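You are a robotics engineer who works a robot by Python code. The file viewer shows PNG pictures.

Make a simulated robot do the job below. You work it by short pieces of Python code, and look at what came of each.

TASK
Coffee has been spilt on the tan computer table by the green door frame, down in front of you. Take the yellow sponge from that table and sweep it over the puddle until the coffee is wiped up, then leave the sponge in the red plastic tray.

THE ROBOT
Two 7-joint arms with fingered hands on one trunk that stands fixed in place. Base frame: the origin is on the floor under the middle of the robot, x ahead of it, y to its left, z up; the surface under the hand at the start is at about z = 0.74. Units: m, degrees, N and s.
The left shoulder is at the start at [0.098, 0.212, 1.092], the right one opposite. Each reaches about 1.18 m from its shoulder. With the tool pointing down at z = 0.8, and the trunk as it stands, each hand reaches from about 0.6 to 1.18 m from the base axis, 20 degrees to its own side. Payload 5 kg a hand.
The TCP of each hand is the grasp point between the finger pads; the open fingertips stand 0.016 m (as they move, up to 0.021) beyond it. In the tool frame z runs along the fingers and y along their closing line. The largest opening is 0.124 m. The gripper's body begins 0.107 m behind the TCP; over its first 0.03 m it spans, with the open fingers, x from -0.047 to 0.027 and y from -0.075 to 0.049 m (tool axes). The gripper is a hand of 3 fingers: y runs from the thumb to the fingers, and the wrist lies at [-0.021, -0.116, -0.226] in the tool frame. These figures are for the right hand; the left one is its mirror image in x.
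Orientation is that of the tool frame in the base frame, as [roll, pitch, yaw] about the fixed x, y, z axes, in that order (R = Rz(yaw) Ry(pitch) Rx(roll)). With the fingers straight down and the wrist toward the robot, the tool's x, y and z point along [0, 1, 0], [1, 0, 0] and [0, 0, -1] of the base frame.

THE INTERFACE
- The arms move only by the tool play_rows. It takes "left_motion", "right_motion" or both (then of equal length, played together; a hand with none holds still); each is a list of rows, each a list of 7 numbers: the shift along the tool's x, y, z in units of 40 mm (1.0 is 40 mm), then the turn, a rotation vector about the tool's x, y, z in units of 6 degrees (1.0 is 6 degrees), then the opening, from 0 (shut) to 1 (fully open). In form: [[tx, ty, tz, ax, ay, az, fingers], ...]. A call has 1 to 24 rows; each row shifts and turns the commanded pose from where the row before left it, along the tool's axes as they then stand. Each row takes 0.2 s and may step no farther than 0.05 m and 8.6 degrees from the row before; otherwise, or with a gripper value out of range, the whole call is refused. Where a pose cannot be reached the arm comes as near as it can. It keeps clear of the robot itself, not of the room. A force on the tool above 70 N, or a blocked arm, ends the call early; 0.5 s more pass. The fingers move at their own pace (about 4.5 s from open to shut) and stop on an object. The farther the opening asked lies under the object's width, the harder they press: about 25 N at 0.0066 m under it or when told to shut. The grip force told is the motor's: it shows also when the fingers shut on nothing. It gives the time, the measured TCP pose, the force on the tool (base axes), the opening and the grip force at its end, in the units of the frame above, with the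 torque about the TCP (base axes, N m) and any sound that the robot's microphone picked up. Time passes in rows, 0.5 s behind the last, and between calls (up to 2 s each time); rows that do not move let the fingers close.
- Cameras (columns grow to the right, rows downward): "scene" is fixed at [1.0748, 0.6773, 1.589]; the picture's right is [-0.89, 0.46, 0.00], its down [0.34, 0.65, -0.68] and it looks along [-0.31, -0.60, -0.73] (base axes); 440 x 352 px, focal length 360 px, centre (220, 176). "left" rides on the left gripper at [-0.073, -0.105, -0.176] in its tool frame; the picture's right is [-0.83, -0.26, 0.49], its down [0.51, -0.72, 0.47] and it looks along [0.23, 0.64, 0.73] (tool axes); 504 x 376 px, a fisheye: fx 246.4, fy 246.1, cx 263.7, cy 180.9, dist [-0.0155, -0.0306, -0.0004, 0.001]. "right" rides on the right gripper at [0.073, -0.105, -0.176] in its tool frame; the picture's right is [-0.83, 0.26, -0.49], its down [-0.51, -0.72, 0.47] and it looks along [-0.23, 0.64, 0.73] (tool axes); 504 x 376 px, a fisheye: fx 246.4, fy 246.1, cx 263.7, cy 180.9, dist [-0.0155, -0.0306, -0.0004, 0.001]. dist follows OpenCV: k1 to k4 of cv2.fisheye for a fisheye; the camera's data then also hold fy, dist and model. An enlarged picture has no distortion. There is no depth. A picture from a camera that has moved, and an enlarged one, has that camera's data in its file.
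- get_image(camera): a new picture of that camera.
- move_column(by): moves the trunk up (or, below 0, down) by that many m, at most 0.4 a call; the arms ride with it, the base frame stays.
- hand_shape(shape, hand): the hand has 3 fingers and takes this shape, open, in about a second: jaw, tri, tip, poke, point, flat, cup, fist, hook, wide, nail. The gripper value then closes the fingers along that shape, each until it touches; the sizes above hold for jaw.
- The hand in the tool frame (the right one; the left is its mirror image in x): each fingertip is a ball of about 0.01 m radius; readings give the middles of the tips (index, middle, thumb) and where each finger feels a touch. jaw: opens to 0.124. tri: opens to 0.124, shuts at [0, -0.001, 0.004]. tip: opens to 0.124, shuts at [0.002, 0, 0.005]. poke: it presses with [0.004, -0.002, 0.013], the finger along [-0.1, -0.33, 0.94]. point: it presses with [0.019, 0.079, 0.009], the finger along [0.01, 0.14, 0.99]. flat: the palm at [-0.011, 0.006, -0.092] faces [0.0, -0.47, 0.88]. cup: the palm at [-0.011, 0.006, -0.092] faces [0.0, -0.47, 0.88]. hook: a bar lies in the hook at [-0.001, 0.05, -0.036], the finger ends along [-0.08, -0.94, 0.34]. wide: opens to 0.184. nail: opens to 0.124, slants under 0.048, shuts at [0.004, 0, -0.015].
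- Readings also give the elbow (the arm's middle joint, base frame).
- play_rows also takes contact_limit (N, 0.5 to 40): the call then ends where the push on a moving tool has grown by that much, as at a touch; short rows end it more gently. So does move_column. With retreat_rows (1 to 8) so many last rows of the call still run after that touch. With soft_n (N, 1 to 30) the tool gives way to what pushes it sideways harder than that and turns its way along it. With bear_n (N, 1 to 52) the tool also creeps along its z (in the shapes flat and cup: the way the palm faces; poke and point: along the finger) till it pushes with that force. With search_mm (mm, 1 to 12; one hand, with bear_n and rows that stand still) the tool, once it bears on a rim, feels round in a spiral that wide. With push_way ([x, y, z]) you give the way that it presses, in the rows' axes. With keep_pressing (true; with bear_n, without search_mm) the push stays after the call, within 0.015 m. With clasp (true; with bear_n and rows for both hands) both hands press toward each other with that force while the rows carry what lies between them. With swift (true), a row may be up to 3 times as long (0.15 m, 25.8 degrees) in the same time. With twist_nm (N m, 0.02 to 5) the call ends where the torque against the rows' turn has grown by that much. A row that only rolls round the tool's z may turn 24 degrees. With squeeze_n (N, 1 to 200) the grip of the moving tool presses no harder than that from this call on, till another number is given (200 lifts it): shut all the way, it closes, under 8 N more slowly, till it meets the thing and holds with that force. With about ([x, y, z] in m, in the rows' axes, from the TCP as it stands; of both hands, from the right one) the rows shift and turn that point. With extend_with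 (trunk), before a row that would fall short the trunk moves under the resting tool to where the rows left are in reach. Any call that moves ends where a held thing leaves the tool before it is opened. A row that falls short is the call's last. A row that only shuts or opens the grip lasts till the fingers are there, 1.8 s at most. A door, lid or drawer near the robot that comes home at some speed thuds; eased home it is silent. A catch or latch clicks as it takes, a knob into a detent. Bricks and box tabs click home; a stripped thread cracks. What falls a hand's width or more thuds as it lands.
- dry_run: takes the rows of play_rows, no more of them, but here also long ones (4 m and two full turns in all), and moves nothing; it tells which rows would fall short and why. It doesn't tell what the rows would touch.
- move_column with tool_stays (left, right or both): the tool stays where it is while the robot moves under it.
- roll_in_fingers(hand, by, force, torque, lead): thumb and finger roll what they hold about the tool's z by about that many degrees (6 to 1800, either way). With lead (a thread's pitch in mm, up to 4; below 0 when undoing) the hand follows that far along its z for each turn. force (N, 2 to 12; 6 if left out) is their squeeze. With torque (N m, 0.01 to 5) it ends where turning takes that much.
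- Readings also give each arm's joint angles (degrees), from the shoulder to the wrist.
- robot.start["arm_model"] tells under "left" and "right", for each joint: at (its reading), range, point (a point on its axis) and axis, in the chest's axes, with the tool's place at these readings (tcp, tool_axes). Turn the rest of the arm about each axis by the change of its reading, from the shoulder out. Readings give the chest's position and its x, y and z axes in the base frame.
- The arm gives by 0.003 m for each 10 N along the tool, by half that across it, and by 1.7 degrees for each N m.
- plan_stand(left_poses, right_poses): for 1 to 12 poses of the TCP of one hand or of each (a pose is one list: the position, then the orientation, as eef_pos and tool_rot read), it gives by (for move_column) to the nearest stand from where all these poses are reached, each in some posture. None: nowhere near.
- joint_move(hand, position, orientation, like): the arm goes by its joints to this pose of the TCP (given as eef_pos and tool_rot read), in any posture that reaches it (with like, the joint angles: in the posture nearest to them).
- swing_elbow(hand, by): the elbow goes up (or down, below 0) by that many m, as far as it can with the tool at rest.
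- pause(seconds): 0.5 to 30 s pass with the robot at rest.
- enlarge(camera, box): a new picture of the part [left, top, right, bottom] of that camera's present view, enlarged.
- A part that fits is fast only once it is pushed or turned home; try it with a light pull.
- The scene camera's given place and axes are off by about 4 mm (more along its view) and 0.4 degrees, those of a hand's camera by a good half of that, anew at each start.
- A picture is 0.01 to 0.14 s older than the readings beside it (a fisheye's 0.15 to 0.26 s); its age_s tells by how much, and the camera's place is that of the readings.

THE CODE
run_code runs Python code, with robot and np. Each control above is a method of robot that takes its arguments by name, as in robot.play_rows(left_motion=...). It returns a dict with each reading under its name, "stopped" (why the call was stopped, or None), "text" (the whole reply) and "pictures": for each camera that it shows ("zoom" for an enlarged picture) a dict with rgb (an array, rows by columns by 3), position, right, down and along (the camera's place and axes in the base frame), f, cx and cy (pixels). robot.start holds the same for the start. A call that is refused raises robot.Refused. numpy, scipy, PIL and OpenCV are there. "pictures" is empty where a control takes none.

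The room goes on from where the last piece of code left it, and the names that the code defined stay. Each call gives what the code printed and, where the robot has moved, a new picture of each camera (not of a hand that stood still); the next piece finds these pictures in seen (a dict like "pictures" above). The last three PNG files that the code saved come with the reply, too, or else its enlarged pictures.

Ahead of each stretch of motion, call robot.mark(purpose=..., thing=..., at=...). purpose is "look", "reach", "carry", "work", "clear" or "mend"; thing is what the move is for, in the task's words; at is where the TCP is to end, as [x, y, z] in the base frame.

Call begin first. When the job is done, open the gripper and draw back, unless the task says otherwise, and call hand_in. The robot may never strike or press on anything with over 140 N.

Request:
begin()

```text
The code runs in /workdir/runs/start0.
clock: 0.0
left_eef_pos: [0.6458, 0.3671, 1.0269]
left_tool_rot: [179.9, -0.1, 89.9]
left_contact_force: [1.2, -0.4, 0.1]
left_moment: [0.01, 0.01, 0.02]
left_grip_width: 0.1235
left_grip_force: 0.0
left_shape: jaw
left_fingertips: [[-0.0086, 0.0715, 0.0043], [0.017, 0.0707, 0.0047], [0.0, -0.0715, 0.0019]]
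left_joint angles: [82.0, 57.1, -9.8, 124.5, 62.8, -108.4, 35.6]
left_elbow: [0.3154, 0.6095, 0.9353]
right_eef_pos: [0.7168, -0.1536, 1.1291]
right_tool_rot: [-180.0, 0.0, 90.0]
right_contact_force: [-1.0, 0.4, 0.5]
right_moment: [-0.02, 0.0, 0.02]
right_grip_width: 0.124
right_grip_force: 0.0
right_shape: jaw
right_fingertips: [[0.0094, 0.0709, 0.0043], [-0.016, 0.0723, 0.0051], [-0.0003, -0.0716, 0.0017]]
right_joint angles: [123.0, 42.1, -51.0, 113.0, -113.7, 108.8, -123.0]
right_elbow: [0.4713, -0.5132, 1.0963]
trunk travel left (down, up): [-0.281, 0.282]
chest position: [0.0815, 0.0007, 1.1033]
chest axes: [[0.8103, -0.0003, -0.5859], [0.0004, 1.0, 0.0], [0.5859, -0.0002, 0.8103]]
at 0 s; pictures: scene, right, left
```

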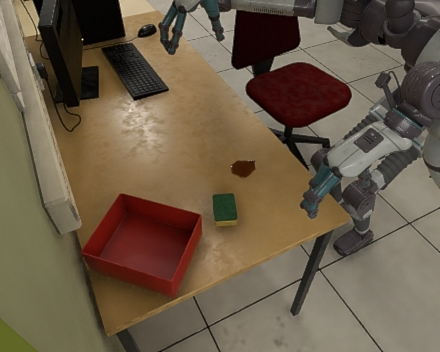

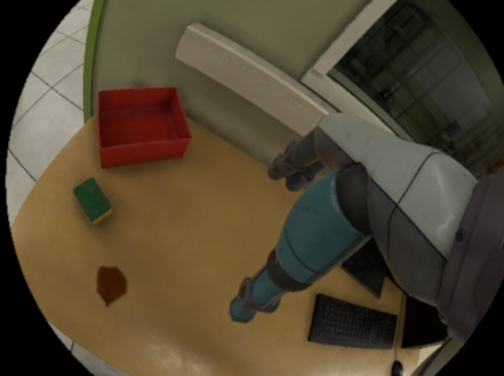

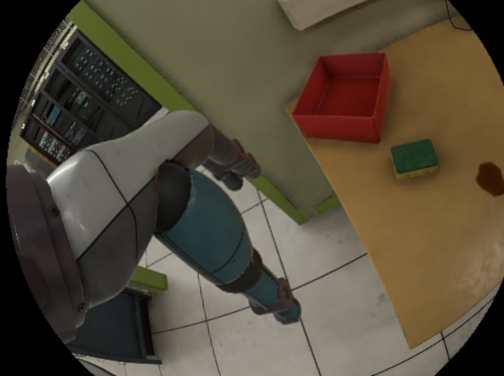

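```python
from PIL import Image
S=robot.start
print(S.keys())
for k,p in S['pictures'].items():
    print(k,{a:b for a,b in p.items() if a!='rgb'})
print(S['arm_model'])
z1=robot.enlarge(camera='scene',box=[190,145,280,235])
z2=robot.enlarge(camera='left',box=[375,120,465,200])
z3=robot.enlarge(camera='right',box=[55,165,135,235])
for z in (z1,z2,z3):
    print({a:b for a,b in z['pictures']['zoom'].items() if a!='rgb'}, z['pictures']['zoom']['rgb'].shape)
```

```text
dict_keys(['stopped', 'text', 'clock', 'left_eef_pos', 'left_tool_rot', 'left_contact_force', 'left_moment', 'left_grip_width', 'left_grip_force', 'left_shape', 'left_fingertips', 'left_joint angles', 'left_elbow', 'right_eef_pos', 'right_tool_rot', 'right_contact_force', 'right_moment', 'right_grip_width', 'right_grip_force', 'right_shape', 'right_fingertips', 'right_joint angles', 'right_elbow', 'trunk travel left (down, up)', 'chest position', 'chest axes', 'pictures', 'arm_model'])
scene {'position': array([1.0748, 0.6773, 1.589 ]), 'right': array([-0.889 ,  0.4579,  0.    ]), 'down': array([ 0.3361,  0.6526, -0.6791]), 'along': array([-0.3109, -0.6037, -0.7341]), 'f': 359.9, 'cx': 220.0, 'cy': 176.0, 'age_s': 0.115}
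right {'position': array([ 0.6123, -0.0821,  1.3049]), 'right': array([ 0.2607, -0.8303,  0.4925]), 'down': array([-0.7215, -0.5065, -0.4722]), 'along': array([ 0.6416, -0.2322, -0.7311]), 'f': 246.4, 'cx': 263.7, 'cy': 180.9, 'fy': 246.1, 'dist': array([-0.0155, -0.0306, -0.0004,  0.001 ]), 'model': 'fisheye', 'age_s': 0.163}
left {'position': array([0.5391, 0.2956, 1.2033]), 'right': array([-0.2622, -0.8291, -0.4938]), 'down': array([-0.7209,  0.5084, -0.471 ]), 'along': array([ 0.6416,  0.2325, -0.731 ]), 'f': 246.4, 'cx': 263.7, 'cy': 180.9, 'fy': 246.1, 'dist': array([-0.0155, -0.0306, -0.0004,  0.001 ]), 'model': 'fisheye', 'age_s': 0.186}
{'left': {'at': [82.01, 57.09, -9.82, 124.52, 62.82, -108.45, 35.56], 'range': [[-66.0, 170.0], [-23.0, 147.0], [-147.0, 147.0], [2.0, 144.0], [-164.0, 164.0], [-115.0, 115.0], [-172.0, 172.0]], 'point': [[0.02, 0.1279, 0.0], [0.02, 0.2117, 0.0], [0.0972, 0.3322, -0.0108], [0.2874, 0.61, -0.0018], [0.2984, 0.555, 0.1327], [0.2758, 0.3892, 0.3821], [0.3284, 0.3892, 0.3659]], 'axis': [[0.0, -1.0, 0.0], [0.1391, 0.0, 0.9903], [-0.5381, -0.8395, 0.0756], [0.7955, -0.5354, -0.2839], [0.0752, 0.552, -0.8304], [-0.1716, -0.8132, -0.5561], [-0.9556, 0.0001, 0.2946]], 'slides': [False, False, False, False, False, False, False], 'tcp': [0.5018, 0.3678, 0.2672], 'tool_axes': [[0.0003, 1.0, 0.0004], [0.8104, -0.0005, 0.5859], [0.5859, 0.0002, -0.8104]]}, 'right': {'at': [123.0, 42.08, -51.05, 113.05, -113.7, 108.82, -123.04], 'range': [[-66.0, 170.0], [-23.0, 147.0], [-147.0, 147.0], [2.0, 144.0], [-164.0, 164.0], [-115.0, 115.0], [-172.0, 172.0]], 'point': [[0.02, -0.128, 0.0], [0.02, -0.2117, 0.0], [0.1093, -0.3079, 0.058], [0.3212, -0.5116, 0.2225], [0.321, -0.4136, 0.3304], [0.274, -0.1753, 0.507], [0.3265, -0.1753, 0.4908]], 'axis': [[0.0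, -1.0, 0.0], [0.5446, 0.0, -0.8387], [0.6224, -0.6702, 0.4042], [-0.7769, -0.4666, 0.4227], [-0.1565, 0.7934, 0.5882], [-0.2461, 0.5454, -0.8012], [0.9559, -0.0003, -0.2938]], 'slides': [False, False, False, False, False, False, False], 'tcp': [0.5, -0.154, 0.3923], 'tool_axes': [[0.0003, 1.0, 0.0001], [0.8099, -0.0003, 0.5866], [0.5866, -0.0001, -0.8099]]}}
{'position': array([1.0748, 0.6773, 1.589 ]), 'right': array([-0.889 ,  0.4579,  0.    ]), 'down': array([ 0.3361,  0.6526, -0.6791]), 'along': array([-0.3109, -0.6037, -0.7341]), 'f': 1407.8, 'cx': 161.3, 'cy': 121.2, 'age_s': 0.115} (352, 440, 3)
{'position': array([0.5391, 0.2956, 1.2033]), 'right': array([-0.2622, -0.8291, -0.4938]), 'down': array([-0.7209,  0.5084, -0.471 ]), 'along': array([ 0.6416,  0.2325, -0.731 ]), 'f': 753.3, 'cx': -368.7, 'cy': 344.0, 'age_s': 0.186} (504, 504, 3)
{'position': array([ 0.6123, -0.0821,  1.3049]), 'right': array([ 0.2607, -0.8303,  0.4925]), 'down': array([-0.7215, -0.5065, -0.4722]), 'along': array([ 0.6416, -0.2322, -0.7311]), 'f': 774.0, 'cx': 953.8, 'cy': 163.2, 'age_s': 0.163} (504, 504, 3)
at 0 s; pictures: 002_zoom.png, 003_zoom.png, 004_zoom.png
```

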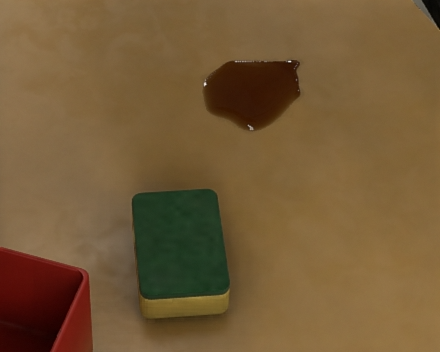

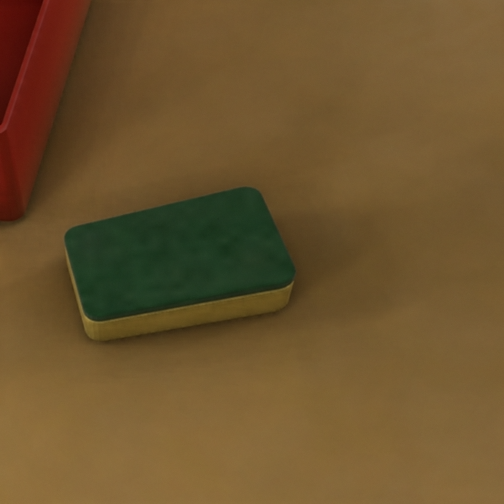

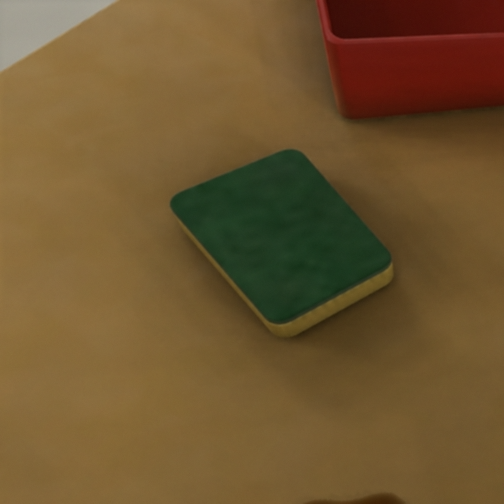

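```python
import cv2
def ray(p,u,v):
    if p.get('model')=='fisheye':
        K=np.array([[p['f'],0,p['cx']],[0,p['fy'],p['cy']],[0,0,1.]])
        x,y=cv2.fisheye.undistortPoints(np.array([[[u,v]]],float),K,np.array(p['dist'],float))[0,0]
    else:
        x,y=(u-p['cx'])/p['f'],(v-p['cy'])/p['f']
    d=np.array(p['along'])+x*np.array(p['right'])+y*np.array(p['down'])
    return np.array(p['position'],float),d/np.linalg.norm(d)
def onz(p,u,v,z):
    o,d=ray(p,u,v); return o+d*(z-o[2])/d[2]
def tri(rs):
    A=np.zeros((3,3));b=np.zeros(3)
    for o,d in rs:
        M=np.eye(3)-np.outer(d,d);A+=M;b+=M@o
    x=np.linalg.solve(A,b)
    return x,[round(float(np.linalg.norm(np.cross(x-o,d))),4) for o,d in rs]
def proj(p,X):
    d=np.array(X)-p['position']; c=np.array([d@p['right'],d@p['down'],d@p['along']])
    if p.get('model')=='fisheye':
        K=np.array([[p['f'],0,p['cx']],[0,p['fy'],p['cy']],[0,0,1.]])
        return cv2.fisheye.distortPoints(np.array([[c[:2]/c[2]]]),K,np.array(p['dist'],float))[0,0]
    return np.array([p['cx']+p['f']*c[0]/c[2],p['cy']+p['f']*c[1]/c[2]])
np.set_printoptions(precision=4,suppress=True)
Z=[z['pictures']['zoom'] for z in (z1,z2,z3)]
cs={'A':[(131,193),(255,184),(397,263)],'B':[(216,188),(299,281),(277,328)],'C':[(231,294),(88,323),(166,199)],'D':[(140,299),(62,229),(298,145)]}
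P={}
for k,v in cs.items():
    P[k],e=tri([ray(p,*uv) for p,uv in zip(Z,v)]);print(k,P[k],e)
print(np.mean(list(P.values()),0))
for a,b in ('AB','BC','CD','DA'):
    d=P[b]-P[a];print(a,b,np.linalg.norm(d),np.degrees(np.arctan2(d[1],d[0])))
z4=robot.enlarge(camera='scene',box=[70,180,220,300])
z5=robot.enlarge(camera='left',box=[285,40,405,150])
z6=robot.enlarge(camera='right',box=[85,75,200,180])
```

```text
A [0.7816 0.0587 0.7675] [0.0011, 0.0013, 0.0002]
B [0.7219 0.083  0.7663] [0.0013, 0.0018, 0.0014]
C [0.7584 0.1721 0.7635] [0.0006, 0.0018, 0.0018]
D [0.8191 0.147  0.7659] [0.0003, 0.0004, 0.0006]
[0.7703 0.1152 0.7658]
A B 0.06440769890593345 157.78730744332924
B C 0.09628966393429002 67.72752559184761
C D 0.06569879317587386 -22.39914850741087
D A 0.09605793140679572 -113.02353016570996
at 0 s; pictures: 005_zoom.png, 006_zoom.png, 007_zoom.png
```

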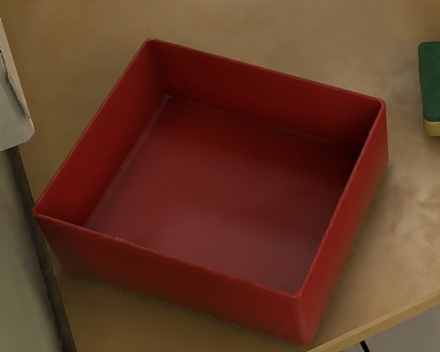

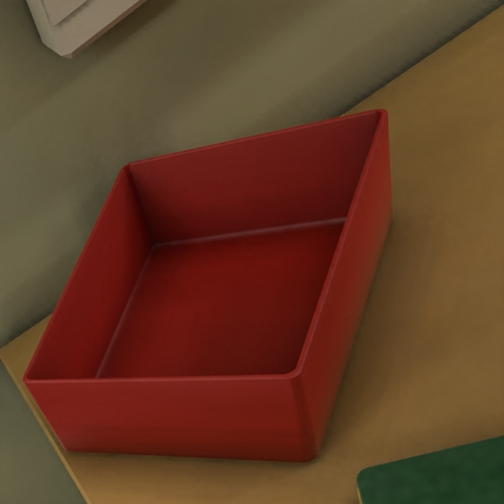

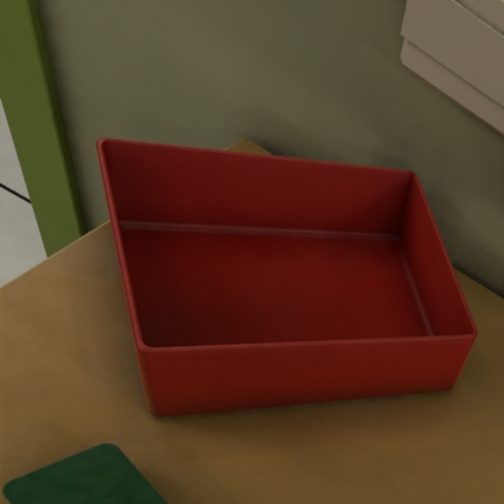

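```python
Z2=[z['pictures']['zoom'] for z in (z4,z5,z6)]
cs={'a':[(149,38),(386,110),(476,335)],'b':[(386,100),(299,376),(143,349)],'c':[(298,297),(24,380),(100,140)],'d':[(32,213),(127,164),(414,172)]}
T={}
for k,v in cs.items():
    T[k],e=tri([ray(p,*uv) for p,uv in zip(Z2,v)]);print(k,T[k],e)
print(np.mean(list(T.values()),0))
for a,b in ('ab','bc','cd','da'):
    d=T[b]-T[a];print(a,b,np.linalg.norm(d),np.degrees(np.arctan2(d[1],d[0])))
print('tray bottom',tri([ray(Z2[1],313,461),ray(Z2[2],156,416)]))
print('floor corner d',tri([ray(Z2[1],154,246),ray(Z2[2],399,238)]))
print('sponge bottom C',tri([ray(Z[0],229,314),ray(Z[1],91,343)]))
print('sponge bottom B',tri([ray(Z[1],290,307),ray(Z[2],282,341)]))
z7=robot.enlarge(camera='scene',box=[213,144,273,192])
z8=robot.enlarge(camera='right',box=[80,250,150,320])
z9=robot.enlarge(camera='left',box=[450,150,504,210])
def puddle(p,z=0.738):
    im=p['rgb'].astype(float)
    m=((im[...,1]/(im[...,0]+1)<0.62)&(im[...,0]>25)).astype(np.uint8)
    m=cv2.morphologyEx(m,cv2.MORPH_CLOSE,np.ones((5,5)))
    cn,_=cv2.findContours(m,cv2.RETR_EXTERNAL,cv2.CHAIN_APPROX_NONE)
    c=max(cn,key=cv2.contourArea)[:,0]
    return np.array([onz(p,u,v,z) for u,v in c])
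for z in (z7,z8,z9):
    q=puddle(z['pictures']['zoom']);print(q.min(0),q.max(0),q.mean(0))
```

```text
a [ 1.0248 -0.0153  0.8288] [0.001, 0.001, 0.0006]
b [0.8584 0.1513 0.8281] [0.0009, 0.0017, 0.0016]
c [0.9989 0.2902 0.8267] [0.0006, 0.0015, 0.0012]
d [1.1644 0.1221 0.8283] [0.0007, 0.0005, 0.0008]
[1.0116 0.1371 0.828 ]
a b 0.2353792847468948 134.96396469791
b c 0.1975657299788063 44.66983848373161
c d 0.23588488512561334 -45.45652552603191
d a 0.19583356935949334 -135.47761760560857
tray bottom (array([0.8625, 0.152 , 0.7348]), [0.0008, 0.0008])
floor corner d (array([1.1659, 0.1215, 0.7381]), [0.0008, 0.0008])
sponge bottom C (array([0.7577, 0.1709, 0.7368]), [0.0008, 0.0008])
sponge bottom B (array([0.7231, 0.0842, 0.7375]), [0.001, 0.001])
[ 0.5781 -0.058   0.738 ] [0.6722 0.0204 0.738 ] [ 0.628  -0.0204  0.738 ]
[ 0.5791 -0.0572  0.738 ] [0.6733 0.0209 0.738 ] [ 0.6276 -0.0184  0.738 ]
[ 0.5779 -0.0574  0.738 ] [0.6704 0.0218 0.738 ] [ 0.6236 -0.0184  0.738 ]
at 0 s; pictures: 008_zoom.png, 009_zoom.png, 010_zoom.png
```

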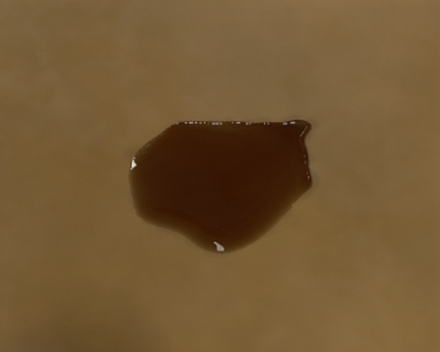

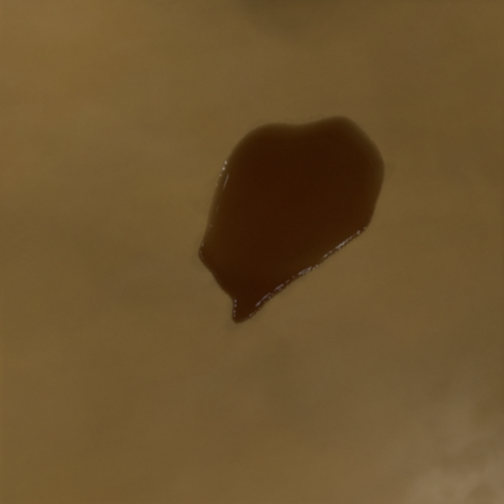

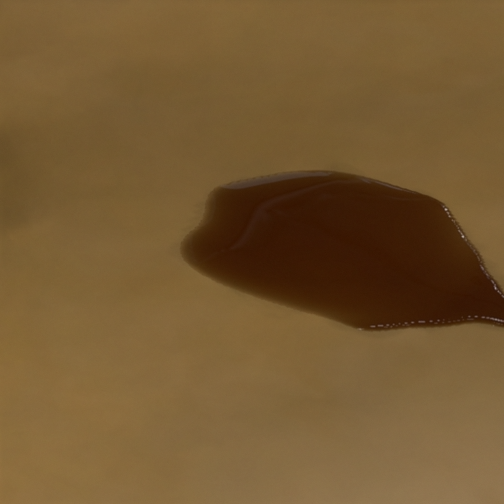

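```python
from scipy.spatial.transform import Rotation as Rot, Slerp
sc=S['pictures']['scene']
for uv in [(352,221),(250,105),(108,335),(75,215)]:
    print('table edge',onz(sc,*uv,0.736))
print('duct',tri([ray(Z2[1],68,57),ray(Z2[2],402,60)]))
def RR(rpy): return Rot.from_euler('xyz',rpy,degrees=True)
def rows_from(p0,R0,poses):
    rows=[];p=np.array(p0,float);R=R0
    for q,Q,g in poses:
        t=R.inv().apply(np.array(q)-p)/0.04
        a=np.degrees((R.inv()*Q).as_rotvec())/6
        rows.append([*map(float,t),*map(float,a),float(g)]);p=np.array(q,float);R=Q
    return rows
def down(yaw): return RR([180,0,yaw])
p0=np.array(S['left_eef_pos']);R0=RR(S['left_tool_rot'])
Y=67.5
way=[([0.770,0.115,0.85],down(Y),.8),([0.770,0.115,0.763],down(Y),.8),([0.72,-0.03,0.79],down(Y),.5),([0.70,-0.03,0.763],down(Y),.5),([0.626,-0.02,0.763],down(Y),.5),([0.57,-0.02,0.763],down(Y),.5),([0.55,-0.04,0.763],down(Y),.5),([0.63,-0.07,0.763],down(Y),.5),([0.7,0,0.9],down(Y),.5),([1.01,0.137,0.9],down(50),.5),([1.01,0.137,0.766],down(50),.5)]
r=robot.dry_run(left_motion=rows_from(p0,R0,way));print(r['text'])
print(robot.plan_stand(left_poses=[[*w[0],*w[1].as_euler('xyz',degrees=True)] for w in way])['text'])
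```

```text
table edge [0.4552 0.3084 0.736 ]
table edge [ 0.4333 -0.3095  0.736 ]
table edge [1.169  0.2996 0.736 ]
table edge [ 1.1632 -0.0804  0.736 ]
duct (array([1.1379, 0.144 , 0.9437]), [0.0003, 0.0003])
every row is in reach
left fingertips at the last pose, as now bent (base frame): [[1.057, 0.085, 0.761], [1.073, 0.104, 0.76], [0.954, 0.184, 0.763]]
by: -0.2
at 0 s; pictures: scene
```

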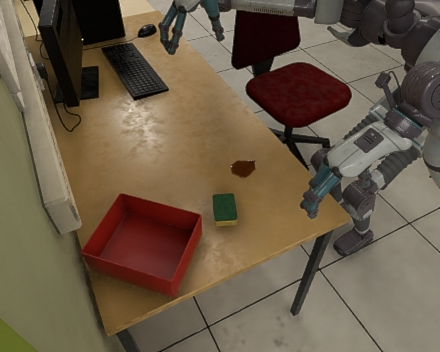

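```python
for w in way:
    print(w[0],robot.plan_stand(left_poses=[[*w[0],*w[1].as_euler('xyz',degrees=True)]])['text'].split('\n')[0])
# own arm model for joint margins
AM=S['arm_model']['left']
from scipy.optimize import least_squares
def fk(q,chest_p,chest_ax):
    Rm=np.eye(3);t=np.zeros(3);pts=[]
    for i in range(7):
        a=np.array(AM['axis'][i]);pt=np.array(AM['point'][i])
        pts.append(Rm@pt+t)
        Ri=Rot.from_rotvec(a/np.linalg.norm(a)*np.radians(q[i]-AM['at'][i])).as_matrix()
        t=Rm@(pt-Ri@pt)+t;Rm=Rm@Ri
    C=np.array(chest_ax).T
    return C@(Rm@np.array(AM['tcp'])+t)+chest_p, C@Rm@np.array(AM['tool_axes']).T,[C@x+chest_p for x in pts]
cp=np.array(S['chest position']);ca=S['chest axes']
print(fk(AM['at'],cp,ca))
def ik(p,R,q0):
    lo,hi=np.array(AM['range']).T
    def f(q):
        a,B,_=fk(q,cp,ca)
        return np.r_[(a-p)*1000,np.degrees(Rot.from_matrix(B@R.as_matrix().T).as_rotvec())*3,(q-q0)*0.02]
    s=least_squares(f,np.clip(q0,lo+.01,hi-.01),bounds=(lo,hi));return s.x,np.linalg.norm(s.fun[:6])
q=np.array(AM['at'])
for w in way:
    q,e=ik(np.array(w[0]),w[1],q);print(w[0],q.round(0),round(e,2),fk(q,cp,ca)[2][3])
```

```text
[0.77, 0.115, 0.85] by: 0.0
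[0.77, 0.115, 0.763] by: 0.0
[0.72, -0.03, 0.79] by: 0.0
[0.7, -0.03, 0.763] by: 0.0
[0.626, -0.02, 0.763] by: 0.0
[0.57, -0.02, 0.763] by: 0.0
[0.55, -0.04, 0.763] by: 0.0
[0.63, -0.07, 0.763] by: 0.0
[0.7, 0, 0.9] by: 0.0
[1.01, 0.137, 0.9] by: -0.1
[1.01, 0.137, 0.766] by: -0.2
(array([0.6448, 0.3683, 1.0258]), array([[ 0.0009,  0.9999, -0.0001],
       [ 1.    , -0.0009,  0.0002],
       [ 0.0001, -0.0001, -0.9999]]), [array([0.0978, 0.1286, 1.0916]), array([0.0978, 0.2124, 1.0916]), array([0.1541, 0.3329, 1.0376]), array([0.3136, 0.6106, 0.9335]), array([0.4013, 0.5556, 1.036 ]), array([0.529 , 0.3897, 1.2513]), array([0.5621, 0.3897, 1.2074])])
[0.77, 0.115, 0.85] [ 83.  33. -35. 112.  45. -92.  24.] 0.0 [0.422  0.4537 0.8331]
[0.77, 0.115, 0.763] [ 76.  34. -37. 111.  40. -84.  23.] 0.0 [0.3858 0.4593 0.798 ]
[0.72, -0.03, 0.79] [ 80.  21. -45. 115.  31. -95.  34.] 0.0 [0.434  0.362  0.7838]
[0.7, -0.03, 0.763] [ 77.  22. -46. 117.  29. -93.  35.] 0.0 [0.4149 0.3702 0.7681]
[0.626, -0.02, 0.763] [ 73.  25. -47. 127.  27. -98.  39.] 0.0 [0.3857 0.3909 0.7519]
[0.57, -0.02, 0.763] [  70.   26.  -48.  135.   25. -102.   43.] 0.0 [0.3676 0.3959 0.7399]
[0.55, -0.04, 0.763] [  70.   23.  -51.  136.   23. -104.   44.] 0.0 [0.3706 0.3768 0.7329]
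[0.63, -0.07, 0.763] [  75.   19.  -50.  124.   24. -100.   41.] 0.0 [0.4061 0.345  0.7488]
[0.7, 0, 0.9] [  87.   21.  -38.  120.   39. -106.   34.] 0.0 [0.4684 0.3632 0.8269]
[1.01, 0.137, 0.9] [104.  16. -31.  58.  53. -82. -20.] 0.02 [0.541  0.3299 0.9506]
[1.01, 0.137, 0.766] [ 96.  16. -32.  57.  52. -73. -24.] 0.0 [0.5162 0.3282 0.8876]
at 0 s; pictures: scene
```

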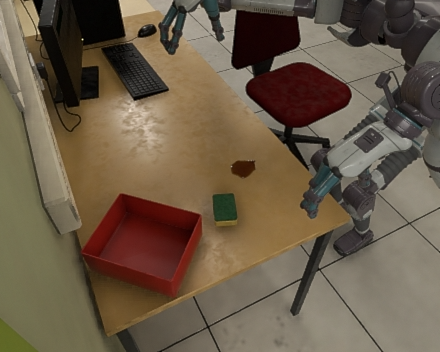

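```python
last=S
def cur():
    return np.array(last['left_eef_pos']),RR(last['left_tool_rot'])
def bez(pts,s):
    pts=[np.array(p,float) for p in pts]
    while len(pts)>1: pts=[(1-s)*a+s*b for a,b in zip(pts[:-1],pts[1:])]
    return pts[0]
def curve(ctrl,Ra,Rb,g0,g1,n,turn_end=0.85):
    ss=np.linspace(0,1,400);pp=np.array([bez(ctrl,s) for s in ss])
    L=np.r_[0,np.cumsum(np.linalg.norm(np.diff(pp,axis=0),axis=1))]
    sl=Slerp([0,1],Rot.concatenate([Ra,Rb]));out=[]
    for i in range(1,n+1):
        u=i/n;e=0.3*u+0.7*(3*u*u-2*u**3)
        s=np.interp(e*L[-1],L,ss)
        out.append((bez(ctrl,s),sl(min(1,e/turn_end)),g0+(g1-g0)*min(1,e/turn_end)))
    return out
def show(r):
    print('stopped',r['stopped'])
    print('\n'.join(l for l in r['text'].split('\n') if not l.startswith('right_') or 'eef' in l))
G=np.array([0.7703,0.1152])
p,R=cur()
ps=curve([p,[0.74,0.17,1.0],[*G,0.93],[*G,0.825]],R,down(Y),1,0.78,14)
robot.mark(purpose='reach',thing='yellow sponge',at=[*map(float,G),0.763])
last=robot.play_rows(left_motion=rows_from(p,R,ps));show(last)
```

```text
stopped None
clock: 3.3
left_eef_pos: [0.7701, 0.1173, 0.8242]
left_tool_rot: [179.9, 0.1, 67.4]
left_contact_force: [0.1, 0.7, -0.4]
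left_moment: [0.0, -0.02, 0.0]
left_grip_width: 0.0991
left_grip_force: 0.0
left_shape: jaw
left_fingertips: [[-0.0083, 0.0583, 0.0052], [0.0149, 0.0576, 0.0053], [0.0003, -0.0581, 0.0038]]
left_joint angles: [86.3, 38.6, -43.5, 111.9, 47.6, -84.5, 28.8]
left_elbow: [0.4136, 0.4919, 0.8648]
right_eef_pos: [0.7169, -0.1534, 1.1292]
left joints allow a turn about the tool's z of: [200.0, -130.0]
trunk travel left (down, up): [-0.281, 0.282]
chest position: [0.0816, 0.0007, 1.103]
chest axes: [[0.8102, 0.0, -0.5861], [0.0, 1.0, 0.0], [0.5861, 0.0, 0.8102]]
at 3 s; pictures: scene, left
```

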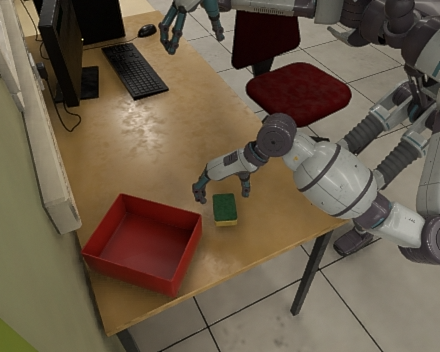

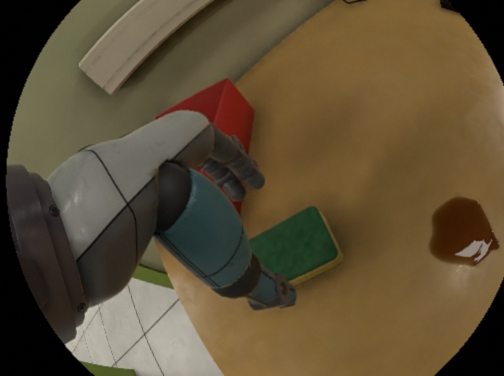

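```python
zz=robot.enlarge(camera='left',box=[230,185,360,315])['pictures']['zoom']
im=zz['rgb'].copy()
for k in 'ABCD':
    for z in (0.766,0.736):
        u=proj(zz,[P[k][0],P[k][1],z]);print(k,z,u)
        cv2.circle(im,(int(u[0]),int(u[1])),3,(255,0,255),-1)
Image.fromarray(im).save('chk.png')
p,R=cur()
for t in last['left_fingertips']: print(p+R.apply(t))
```

```text
A 0.766 [301.7889  53.536 ]
A 0.736 [328.5845  86.938 ]
B 0.766 [393.2881 226.4376]
B 0.736 [416.4626 250.1269]
C 0.766 [117.004  360.7539]
C 0.736 [160.7318 371.6186]
D 0.766 [ 71.589 178.491]
D 0.736 [112.6103 200.693 ]
[0.8207 0.0872 0.8191]
[0.829  0.1089 0.819 ]
[0.7166 0.1399 0.8203]
at 3 s; pictures: chk.png
```

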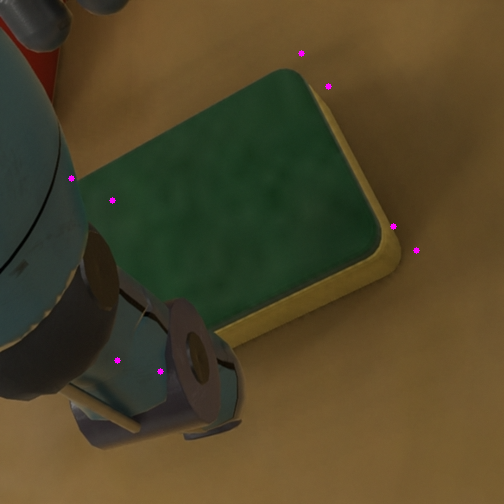

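```python
print(onz(zz,293,63,0.766),onz(zz,387,246,0.766))
G=np.array([0.7685,0.1165])
p,R=cur()
ps=curve([p,[*G,0.79],[*G,0.7595]],R,down(Y),0.78,0.72,5)
last=robot.play_rows(left_motion=rows_from(p,R,ps));show(last)
if last['stopped'] is None and np.linalg.norm(last['left_contact_force'])<4:
    last=robot.play_rows(left_motion=[[0,0,0,0,0,0,0.0]]*2,squeeze_n=14);show(last)
```

```text
[0.7817 0.0631 0.766 ] [0.7197 0.0884 0.766 ]
stopped None
clock: 4.8
left_eef_pos: [0.7685, 0.1155, 0.7603]
left_tool_rot: [179.9, 0.1, 67.4]
left_contact_force: [0.6, -0.2, 0.1]
left_moment: [0.0, 0.02, -0.01]
left_grip_width: 0.0874
left_grip_force: 0.0
left_shape: jaw
left_fingertips: [[-0.0075, 0.0545, 0.0044], [0.015, 0.0534, 0.0054], [0.0004, -0.0558, 0.0026]]
left_joint angles: [81.2, 38.7, -44.9, 110.8, 43.5, -79.3, 28.3]
left_elbow: [0.39, 0.4922, 0.8364]
right_eef_pos: [0.7169, -0.1535, 1.1292]
left joints allow a turn about the tool's z of: [200.0, -60.0]
trunk travel left (down, up): [-0.281, 0.282]
chest position: [0.0816, 0.0007, 1.103]
chest axes: [[0.8102, 0.0, -0.5862], [0.0, 1.0, 0.0], [0.5862, 0.0, 0.8102]]
stopped None
clock: 8.7
left_eef_pos: [0.7681, 0.1152, 0.76]
left_tool_rot: [179.9, 0.1, 67.4]
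left_contact_force: [-0.1, -1.4, 0.0]
left_mean force: [-0.09, -0.02, 0.04]
left_moment: [0.03, -0.02, -0.01]
left_grip_width: 0.0234
left_grip_force: 14.2
left_shape: jaw
left_fingertips: [[-0.0087, 0.0112, 0.0052], [0.0159, 0.0141, 0.0051], [-0.0018, -0.0342, 0.0028]]
left_joint angles: [81.1, 38.7, -44.9, 110.8, 43.5, -79.3, 28.3]
left_elbow: [0.39, 0.4922, 0.8364]
right_eef_pos: [0.7169, -0.1535, 1.1292]
left joints allow a turn about the tool's z of: [200.0, -60.0]
trunk travel left (down, up): [-0.281, 0.282]
chest position: [0.0816, 0.0007, 1.103]
chest axes: [[0.8102, 0.0, -0.5862], [0.0, 1.0, 0.0], [0.5862, 0.0, 0.8102]]
at 9 s; pictures: scene, left
```

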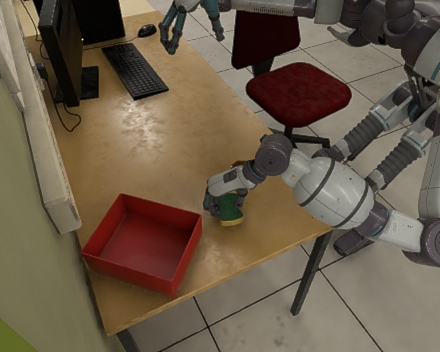

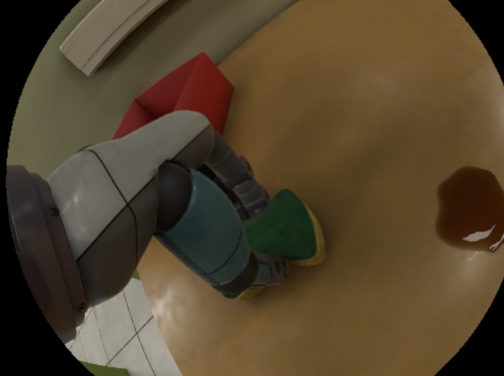

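```python
a=robot.enlarge(camera='left',box=[205,170,345,310])
b=robot.enlarge(camera='scene',box=[190,175,265,235])
print(last['text'])
```

```text
clock: 8.7
left_eef_pos: [0.7681, 0.1152, 0.76]
left_tool_rot: [179.9, 0.1, 67.4]
left_contact_force: [-0.1, -1.4, 0.0]
left_mean force: [-0.09, -0.02, 0.04]
left_moment: [0.03, -0.02, -0.01]
left_grip_width: 0.0234
left_grip_force: 14.2
left_shape: jaw
left_fingertips: [[-0.0087, 0.0112, 0.0052], [0.0159, 0.0141, 0.0051], [-0.0018, -0.0342, 0.0028]]
left_joint angles: [81.1, 38.7, -44.9, 110.8, 43.5, -79.3, 28.3]
left_elbow: [0.39, 0.4922, 0.8364]
right_eef_pos: [0.7169, -0.1535, 1.1292]
right_tool_rot: [-180.0, 0.0, 90.0]
right_contact_force: [0.3, -0.6, -0.3]
right_mean force: [0.0, 0.0, 0.1]
right_moment: [0.02, 0.03, 0.04]
right_grip_width: 0.124
right_grip_force: 0.0
right_shape: jaw
right_fingertips: [[0.0094, 0.0709, 0.0043], [-0.016, 0.0723, 0.0051], [-0.0003, -0.0716, 0.0017]]
right_joint angles: [123.0, 42.1, -51.0, 113.0, -113.7, 108.9, -123.0]
right_elbow: [0.4713, -0.5132, 1.0963]
left joints allow a turn about the tool's z of: [200.0, -60.0]
trunk travel left (down, up): [-0.281, 0.282]
chest position: [0.0816, 0.0007, 1.103]
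chest axes: [[0.8102, 0.0, -0.5862], [0.0, 1.0, 0.0], [0.5862, 0.0, 0.8102]]
at 9 s; pictures: 032_zoom.png, 033_zoom.png
```

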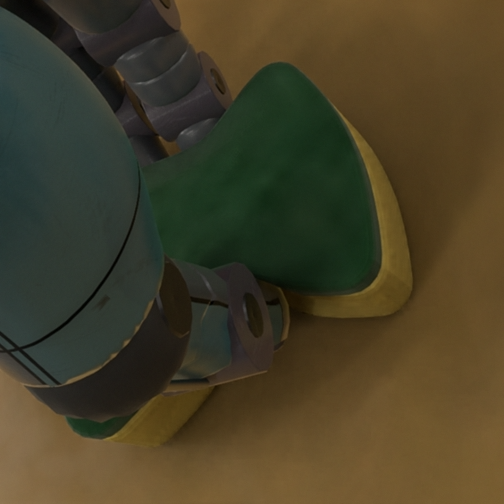

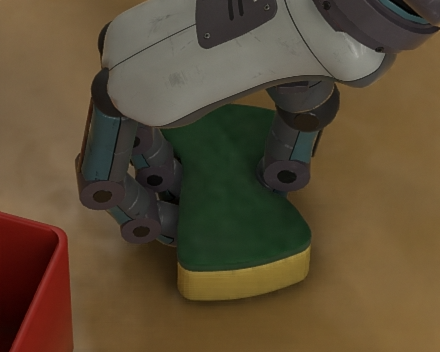

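```python
last=robot.play_rows(left_motion=[[0,0,0,0,0,0,0.0]]*3,squeeze_n=7);show(last)
a=robot.enlarge(camera='left',box=[205,170,345,310])
b=robot.enlarge(camera='scene',box=[190,175,265,235])
```

```text
stopped None
clock: 9.9
left_eef_pos: [0.7683, 0.1151, 0.7604]
left_tool_rot: [179.9, 0.1, 67.4]
left_contact_force: [0.9, 0.0, 1.6]
left_mean force: [0.18, -0.2, 0.49]
left_moment: [-0.02, -0.01, -0.01]
left_grip_width: 0.0145
left_grip_force: 7.5
left_shape: jaw
left_fingertips: [[-0.0089, 0.0085, 0.0057], [0.0144, 0.0105, 0.0057], [0.0004, -0.0345, 0.0044]]
left_joint angles: [81.2, 38.7, -44.9, 110.8, 43.5, -79.3, 28.3]
left_elbow: [0.39, 0.4922, 0.8364]
right_eef_pos: [0.7168, -0.1535, 1.1292]
left joints allow a turn about the tool's z of: [200.0, -60.0]
trunk travel left (down, up): [-0.281, 0.282]
chest position: [0.0816, 0.0007, 1.103]
chest axes: [[0.8102, 0.0, -0.5861], [0.0, 1.0, 0.0], [0.5861, 0.0, 0.8102]]
at 10 s; pictures: scene, left, 035_zoom.png, 036_zoom.png
```

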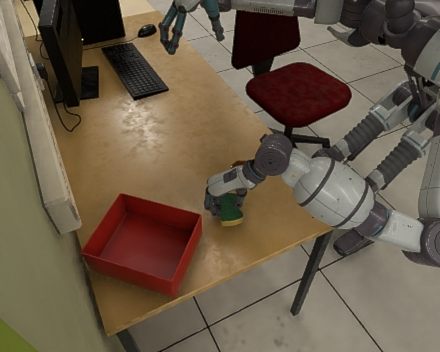

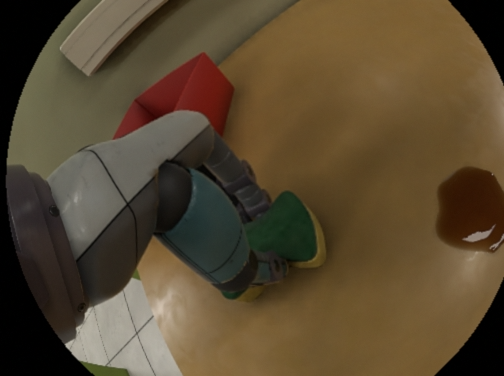

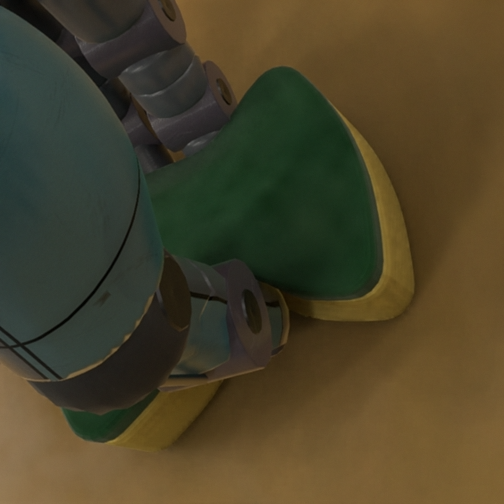

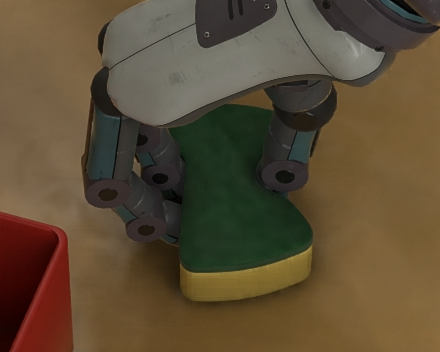

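```python
GR=0.32
last=robot.play_rows(left_motion=[[0,0,0,0,0,0,GR]]*3,squeeze_n=12);show(last)
a=robot.enlarge(camera='left',box=[205,170,345,310])
b=robot.enlarge(camera='scene',box=[190,175,265,235])
```

```text
stopped None
clock: 12.0
left_eef_pos: [0.7682, 0.1152, 0.76]
left_tool_rot: [179.9, 0.1, 67.4]
left_contact_force: [0.6, -0.3, 0.5]
left_mean force: [0.27, -0.05, 0.54]
left_moment: [0.0, 0.04, -0.01]
left_grip_width: 0.0391
left_grip_force: 6.0
left_shape: jaw
left_fingertips: [[-0.0078, 0.0304, 0.0036], [0.0146, 0.0313, 0.0047], [-0.0013, -0.0271, 0.0034]]
left_joint angles: [81.1, 38.7, -44.9, 110.8, 43.5, -79.3, 28.3]
left_elbow: [0.39, 0.4922, 0.8364]
right_eef_pos: [0.7169, -0.1535, 1.1292]
left joints allow a turn about the tool's z of: [200.0, -60.0]
trunk travel left (down, up): [-0.281, 0.282]
chest position: [0.0816, 0.0007, 1.103]
chest axes: [[0.8102, 0.0, -0.5862], [0.0, 1.0, 0.0], [0.5862, 0.0, 0.8102]]
at 12 s; pictures: scene, left, 039_zoom.png, 040_zoom.png
```

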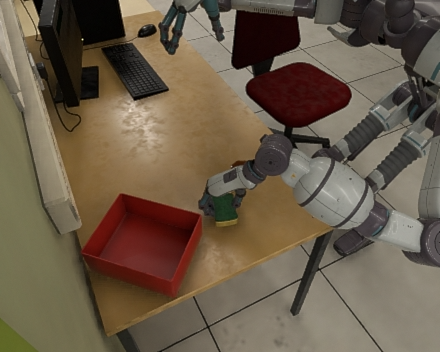

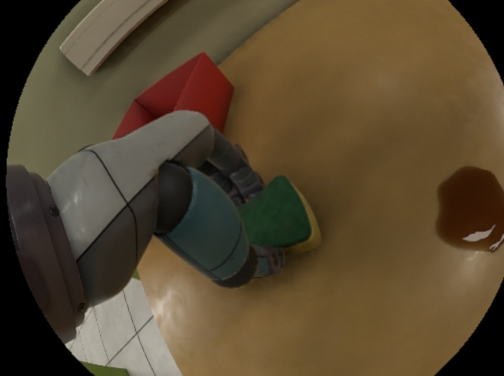

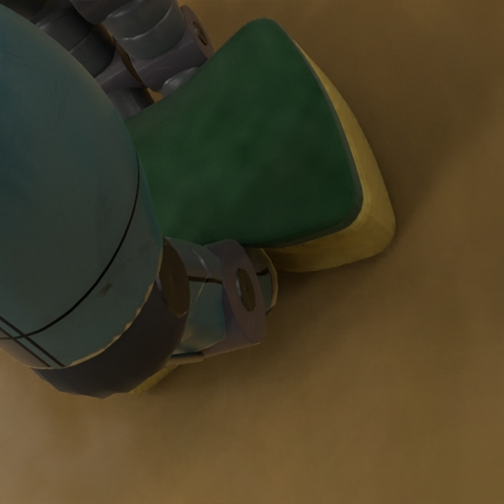

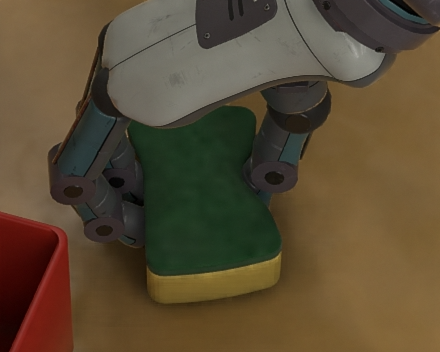

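```python
U=np.array([np.cos(np.radians(Y-90)),np.sin(np.radians(Y-90))]);V=np.array([-U[1],U[0]])
for z in (z7,z8):
    q=puddle(z['pictures']['zoom'],0.737)[:,:2];print((q@U).min(),(q@U).max(),(q@V).min(),(q@V).max())
zp=robot.enlarge(camera='left',box=[414,160,504,260])['pictures']['zoom']
q=puddle(zp,0.737)[:,:2];print((q@U).min(),(q@U).max(),(q@V).min(),(q@V).max())
qq=np.array(last['left_joint angles'])
def tabledist(x):
    d=np.array([max(0,0.45-x[0]),max(0,x[1]-0.31),max(0,x[2]-0.736)]);return np.linalg.norm(d)
for u in (0.67,0.63,0.59,0.55,0.52,0.50):
    xy=u*U+0.223*V
    qq,e=ik(np.array([*xy,0.758]),down(Y),qq);pts=fk(qq,cp,ca)[2]
    print(xy,qq.round(0),pts[3],pts[4],[round(min(tabledist(a+(b-a)*s) for s in np.linspace(0,1,30)),3) for a,b in ((pts[2],pts[3]),(pts[3],pts[4]),(pts[4],pts[5]))])
```

```text
0.5450130787776276 0.6290359844221088 0.18652518319852004 0.2659164672616096
0.5461479207502229 0.6292468036497926 0.1887533580826485 0.267923598680257
0.5441629314334544 0.6264040251700083 0.186588536735441 0.2680376393777682
[ 0.7043 -0.0504] [ 83.  24. -53. 115.  31. -90.  41.] [0.4393 0.381  0.7999] [0.5138 0.265  0.8469] [np.float64(0.096), np.float64(0.086), np.float64(0.111)]
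[ 0.6674 -0.0351] [ 80.  27. -53. 121.  31. -92.  43.] [0.4224 0.4014 0.7932] [0.4908 0.2827 0.8428] [np.float64(0.111), np.float64(0.088), np.float64(0.107)]
[ 0.6304 -0.0198] [ 78.  29. -53. 127.  31. -94.  45.] [0.4049 0.421  0.7878] [0.4673 0.2999 0.8395] [np.float64(0.131), np.float64(0.091), np.float64(0.104)]
[ 0.5935 -0.0045] [ 76.  32. -53. 132.  30. -96.  47.] [0.3868 0.4401 0.7838] [0.4433 0.3168 0.8371] [np.float64(0.152), np.float64(0.097), np.float64(0.102)]
[0.5658 0.007 ] [ 74.  34. -53. 136.  30. -97.  48.] [0.3728 0.4541 0.7816] [0.4249 0.3292 0.8358] [np.float64(0.17), np.float64(0.104), np.float64(0.105)]
[0.5473 0.0147] [ 73.  35. -53. 139.  29. -97.  49.] [0.3633 0.4632 0.7806] [0.4125 0.3374 0.8351] [np.float64(0.182), np.float64(0.109), np.float64(0.109)]
at 12 s; pictures: 042_zoom.png
```

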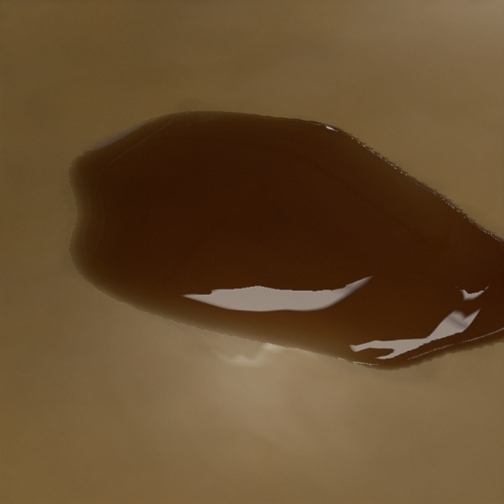

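```python
def uv(u,v,z): return np.array([*(u*U+v*V),z])
def clear():
    pts=fk(np.array(last['left_joint angles']),np.array(last['chest position']),last['chest axes'])[2]
    return [round(float(min(tabledist(a+(b-a)*s) for s in np.linspace(0,1,30))),3) for a,b in ((pts[2],pts[3]),(pts[3],pts[4]),(pts[4],pts[5]))]
p,R=cur()
E=uv(0.668,0.227,0.766)
ps=curve([p,p+[0,0,0.06],E+[0,0,0.055],E],R,down(Y),GR,GR,10)
robot.mark(purpose='carry',thing='yellow sponge',at=[float(x) for x in uv(0.668,0.227,0.759)])
last=robot.play_rows(left_motion=rows_from(p,R,ps));show(last);print(clear())
a=robot.enlarge(camera='left',box=[205,150,415,360])
b=robot.enlarge(camera='scene',box=[170,125,270,205])
c=robot.enlarge(camera='right',box=[80,210,190,320])
```

```text
stopped None
clock: 14.6
left_eef_pos: [0.7044, -0.0469, 0.7648]
left_tool_rot: [-179.6, 0.1, 67.9]
left_contact_force: [0.0, 0.7, -1.0]
left_moment: [0.03, 0.04, 0.01]
left_grip_width: 0.0403
left_grip_force: 1.7
left_shape: jaw
left_fingertips: [[-0.0084, 0.0318, 0.005], [0.0147, 0.0316, 0.0056], [-0.0001, -0.0301, 0.0037]]
left_joint angles: [84.0, 24.8, -54.0, 115.2, 32.6, -90.5, 42.2]
left_elbow: [0.445, 0.3852, 0.8097]
right_eef_pos: [0.7169, -0.1535, 1.1292]
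left joints allow a turn about the tool's z of: [220.0, -40.0]
trunk travel left (down, up): [-0.281, 0.282]
chest position: [0.0816, 0.0007, 1.1029]
chest axes: [[0.8102, -0.0001, -0.5862], [0.0, 1.0, 0.0], [0.5862, 0.0, 0.8102]]
[0.106, 0.096, 0.12]
at 15 s; pictures: scene, left, 044_zoom.png, 045_zoom.png, 046_zoom.png
```

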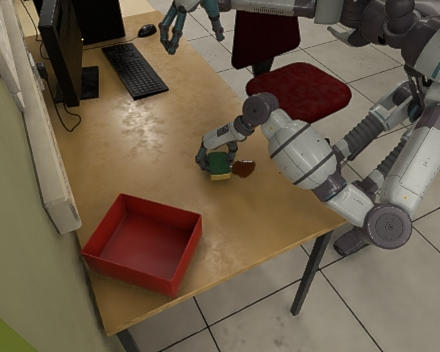

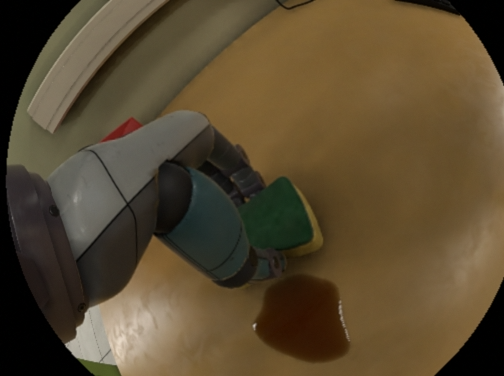

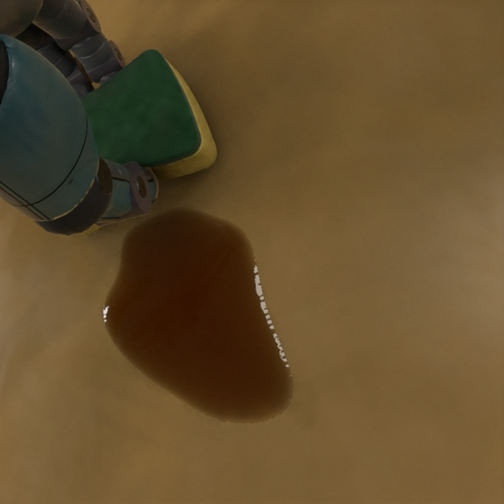

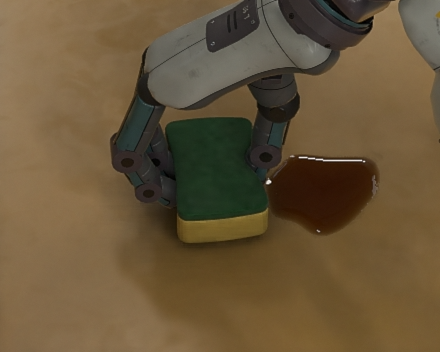

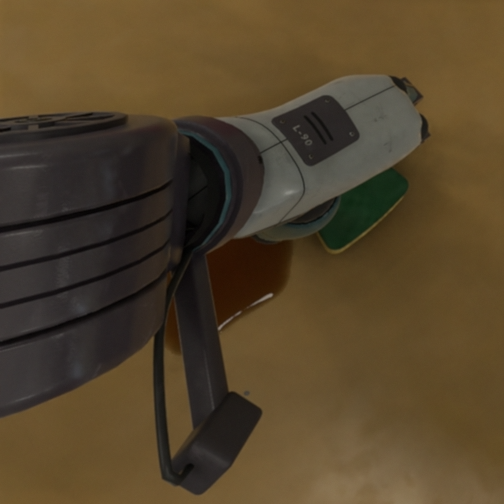

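```python
q=puddle(a['pictures']['zoom'],0.737)[:,:2];print((q@U).min(),(q@U).max(),(q@V).min(),(q@V).max())
VC=float(((q@V).min()+(q@V).max())/2); VC=float(np.clip(VC,0.222,0.232))
GR=0.29
p,R=cur()
E=uv(0.666,VC,0.7565)
ps=curve([p,E],R,down(Y),GR,GR,3)
robot.mark(purpose='work',thing='coffee puddle',at=[float(x) for x in uv(0.535,VC,0.7565)])
last=robot.play_rows(left_motion=rows_from(p,R,ps)+[[0,0,0,0,0,0,GR]]*2,contact_limit=6);show(last);print(clear())
```

```text
0.5434010668136217 0.6272476513224716 0.19148746634017944 0.27294136239613337
stopped None
clock: 16.1
left_eef_pos: [0.7043, -0.0411, 0.7589]
left_tool_rot: [179.9, 0.1, 67.4]
left_contact_force: [0.1, -1.1, 1.4]
left_mean force: [-0.12, -0.43, 1.16]
left_moment: [0.0, 0.01, 0.0]
left_grip_width: 0.0355
left_grip_force: 2.3
left_shape: jaw
left_fingertips: [[-0.0083, 0.0302, 0.0053], [0.0165, 0.03, 0.0055], [-0.0004, -0.0274, 0.0047]]
left_joint angles: [83.1, 25.8, -53.9, 115.6, 32.3, -88.9, 41.5]
left_elbow: [0.4389, 0.3922, 0.8092]
right_eef_pos: [0.7168, -0.1535, 1.1293]
left joints allow a turn about the tool's z of: [220.0, -40.0]
trunk travel left (down, up): [-0.281, 0.282]
chest position: [0.0815, 0.0006, 1.103]
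chest axes: [[0.8103, 0.0, -0.5861], [0.0, 1.0, 0.0001], [0.5861, 0.0, 0.8103]]
[0.11, 0.096, 0.115]
at 16 s; pictures: scene, left
```

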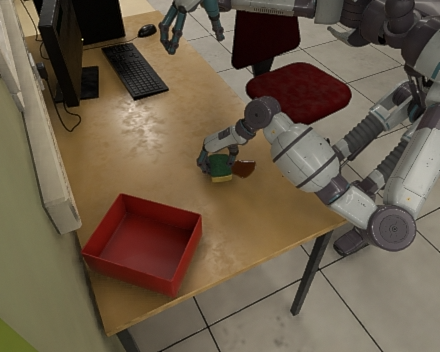

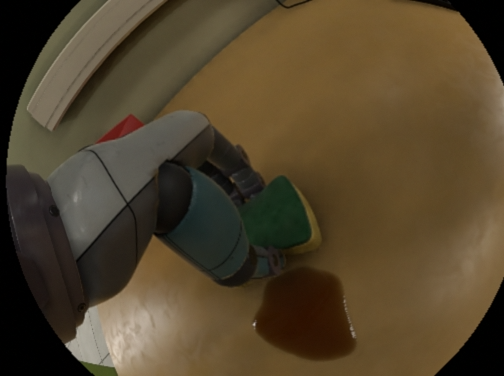

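```python
a=robot.enlarge(camera='left',box=[215,170,415,370])
q=puddle(a['pictures']['zoom'],0.737)[:,:2];print((q@U).min(),(q@U).max(),(q@V).min(),(q@V).max())
VC=float(np.clip(((q@V).min()+(q@V).max())/2,0.224,0.234))
p,R=cur()
n=22;u0=p[:2]@U;v0=p[:2]@V
ps=[]
for i in range(1,n+1):
    s=i/n;k=min(1,i/2)
    ps.append((uv(u0+(0.53-u0)*s,v0+(VC-v0)*k,p[2]-0.0025*k),down(Y),GR))
last=robot.play_rows(left_motion=rows_from(p,down(Y),ps));show(last);print(clear())
a=robot.enlarge(camera='left',box=[185,110,415,340])
b=robot.enlarge(camera='scene',box=[200,125,300,205])
c=robot.enlarge(camera='right',box=[60,230,170,340])
```

```text
0.5410848556703396 0.6278937616828234 0.19241129700667106 0.27446647952079434
stopped None
clock: 21.0
left_eef_pos: [0.5795, 0.0136, 0.7568]
left_tool_rot: [179.8, 0.1, 67.4]
left_contact_force: [1.4, -0.3, 4.6]
left_moment: [-0.05, -0.08, -0.01]
left_grip_width: 0.0384
left_grip_force: 11.7
left_shape: jaw
left_fingertips: [[-0.008, 0.0305, 0.0048], [0.0159, 0.0311, 0.0056], [-0.0001, -0.0299, 0.0043]]
left_touch: [[-0.0139, 0.0324, 0.0171], -, [-0.0052, -0.0328, 0.0164]]
left_joint angles: [75.7, 35.6, -53.4, 135.1, 31.1, -93.9, 48.2]
left_elbow: [0.3779, 0.4652, 0.798]
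right_eef_pos: [0.7167, -0.1536, 1.1293]
left joints allow a turn about the tool's z of: [240.0, -30.0]
trunk travel left (down, up): [-0.281, 0.282]
chest position: [0.0813, 0.0006, 1.1032]
chest axes: [[0.8104, 0.0, -0.5858], [0.0, 1.0, 0.0001], [0.5858, -0.0001, 0.8104]]
[0.184, 0.114, 0.114]
at 21 s; pictures: scene, left, 052_zoom.png, 053_zoom.png, 054_zoom.png
```

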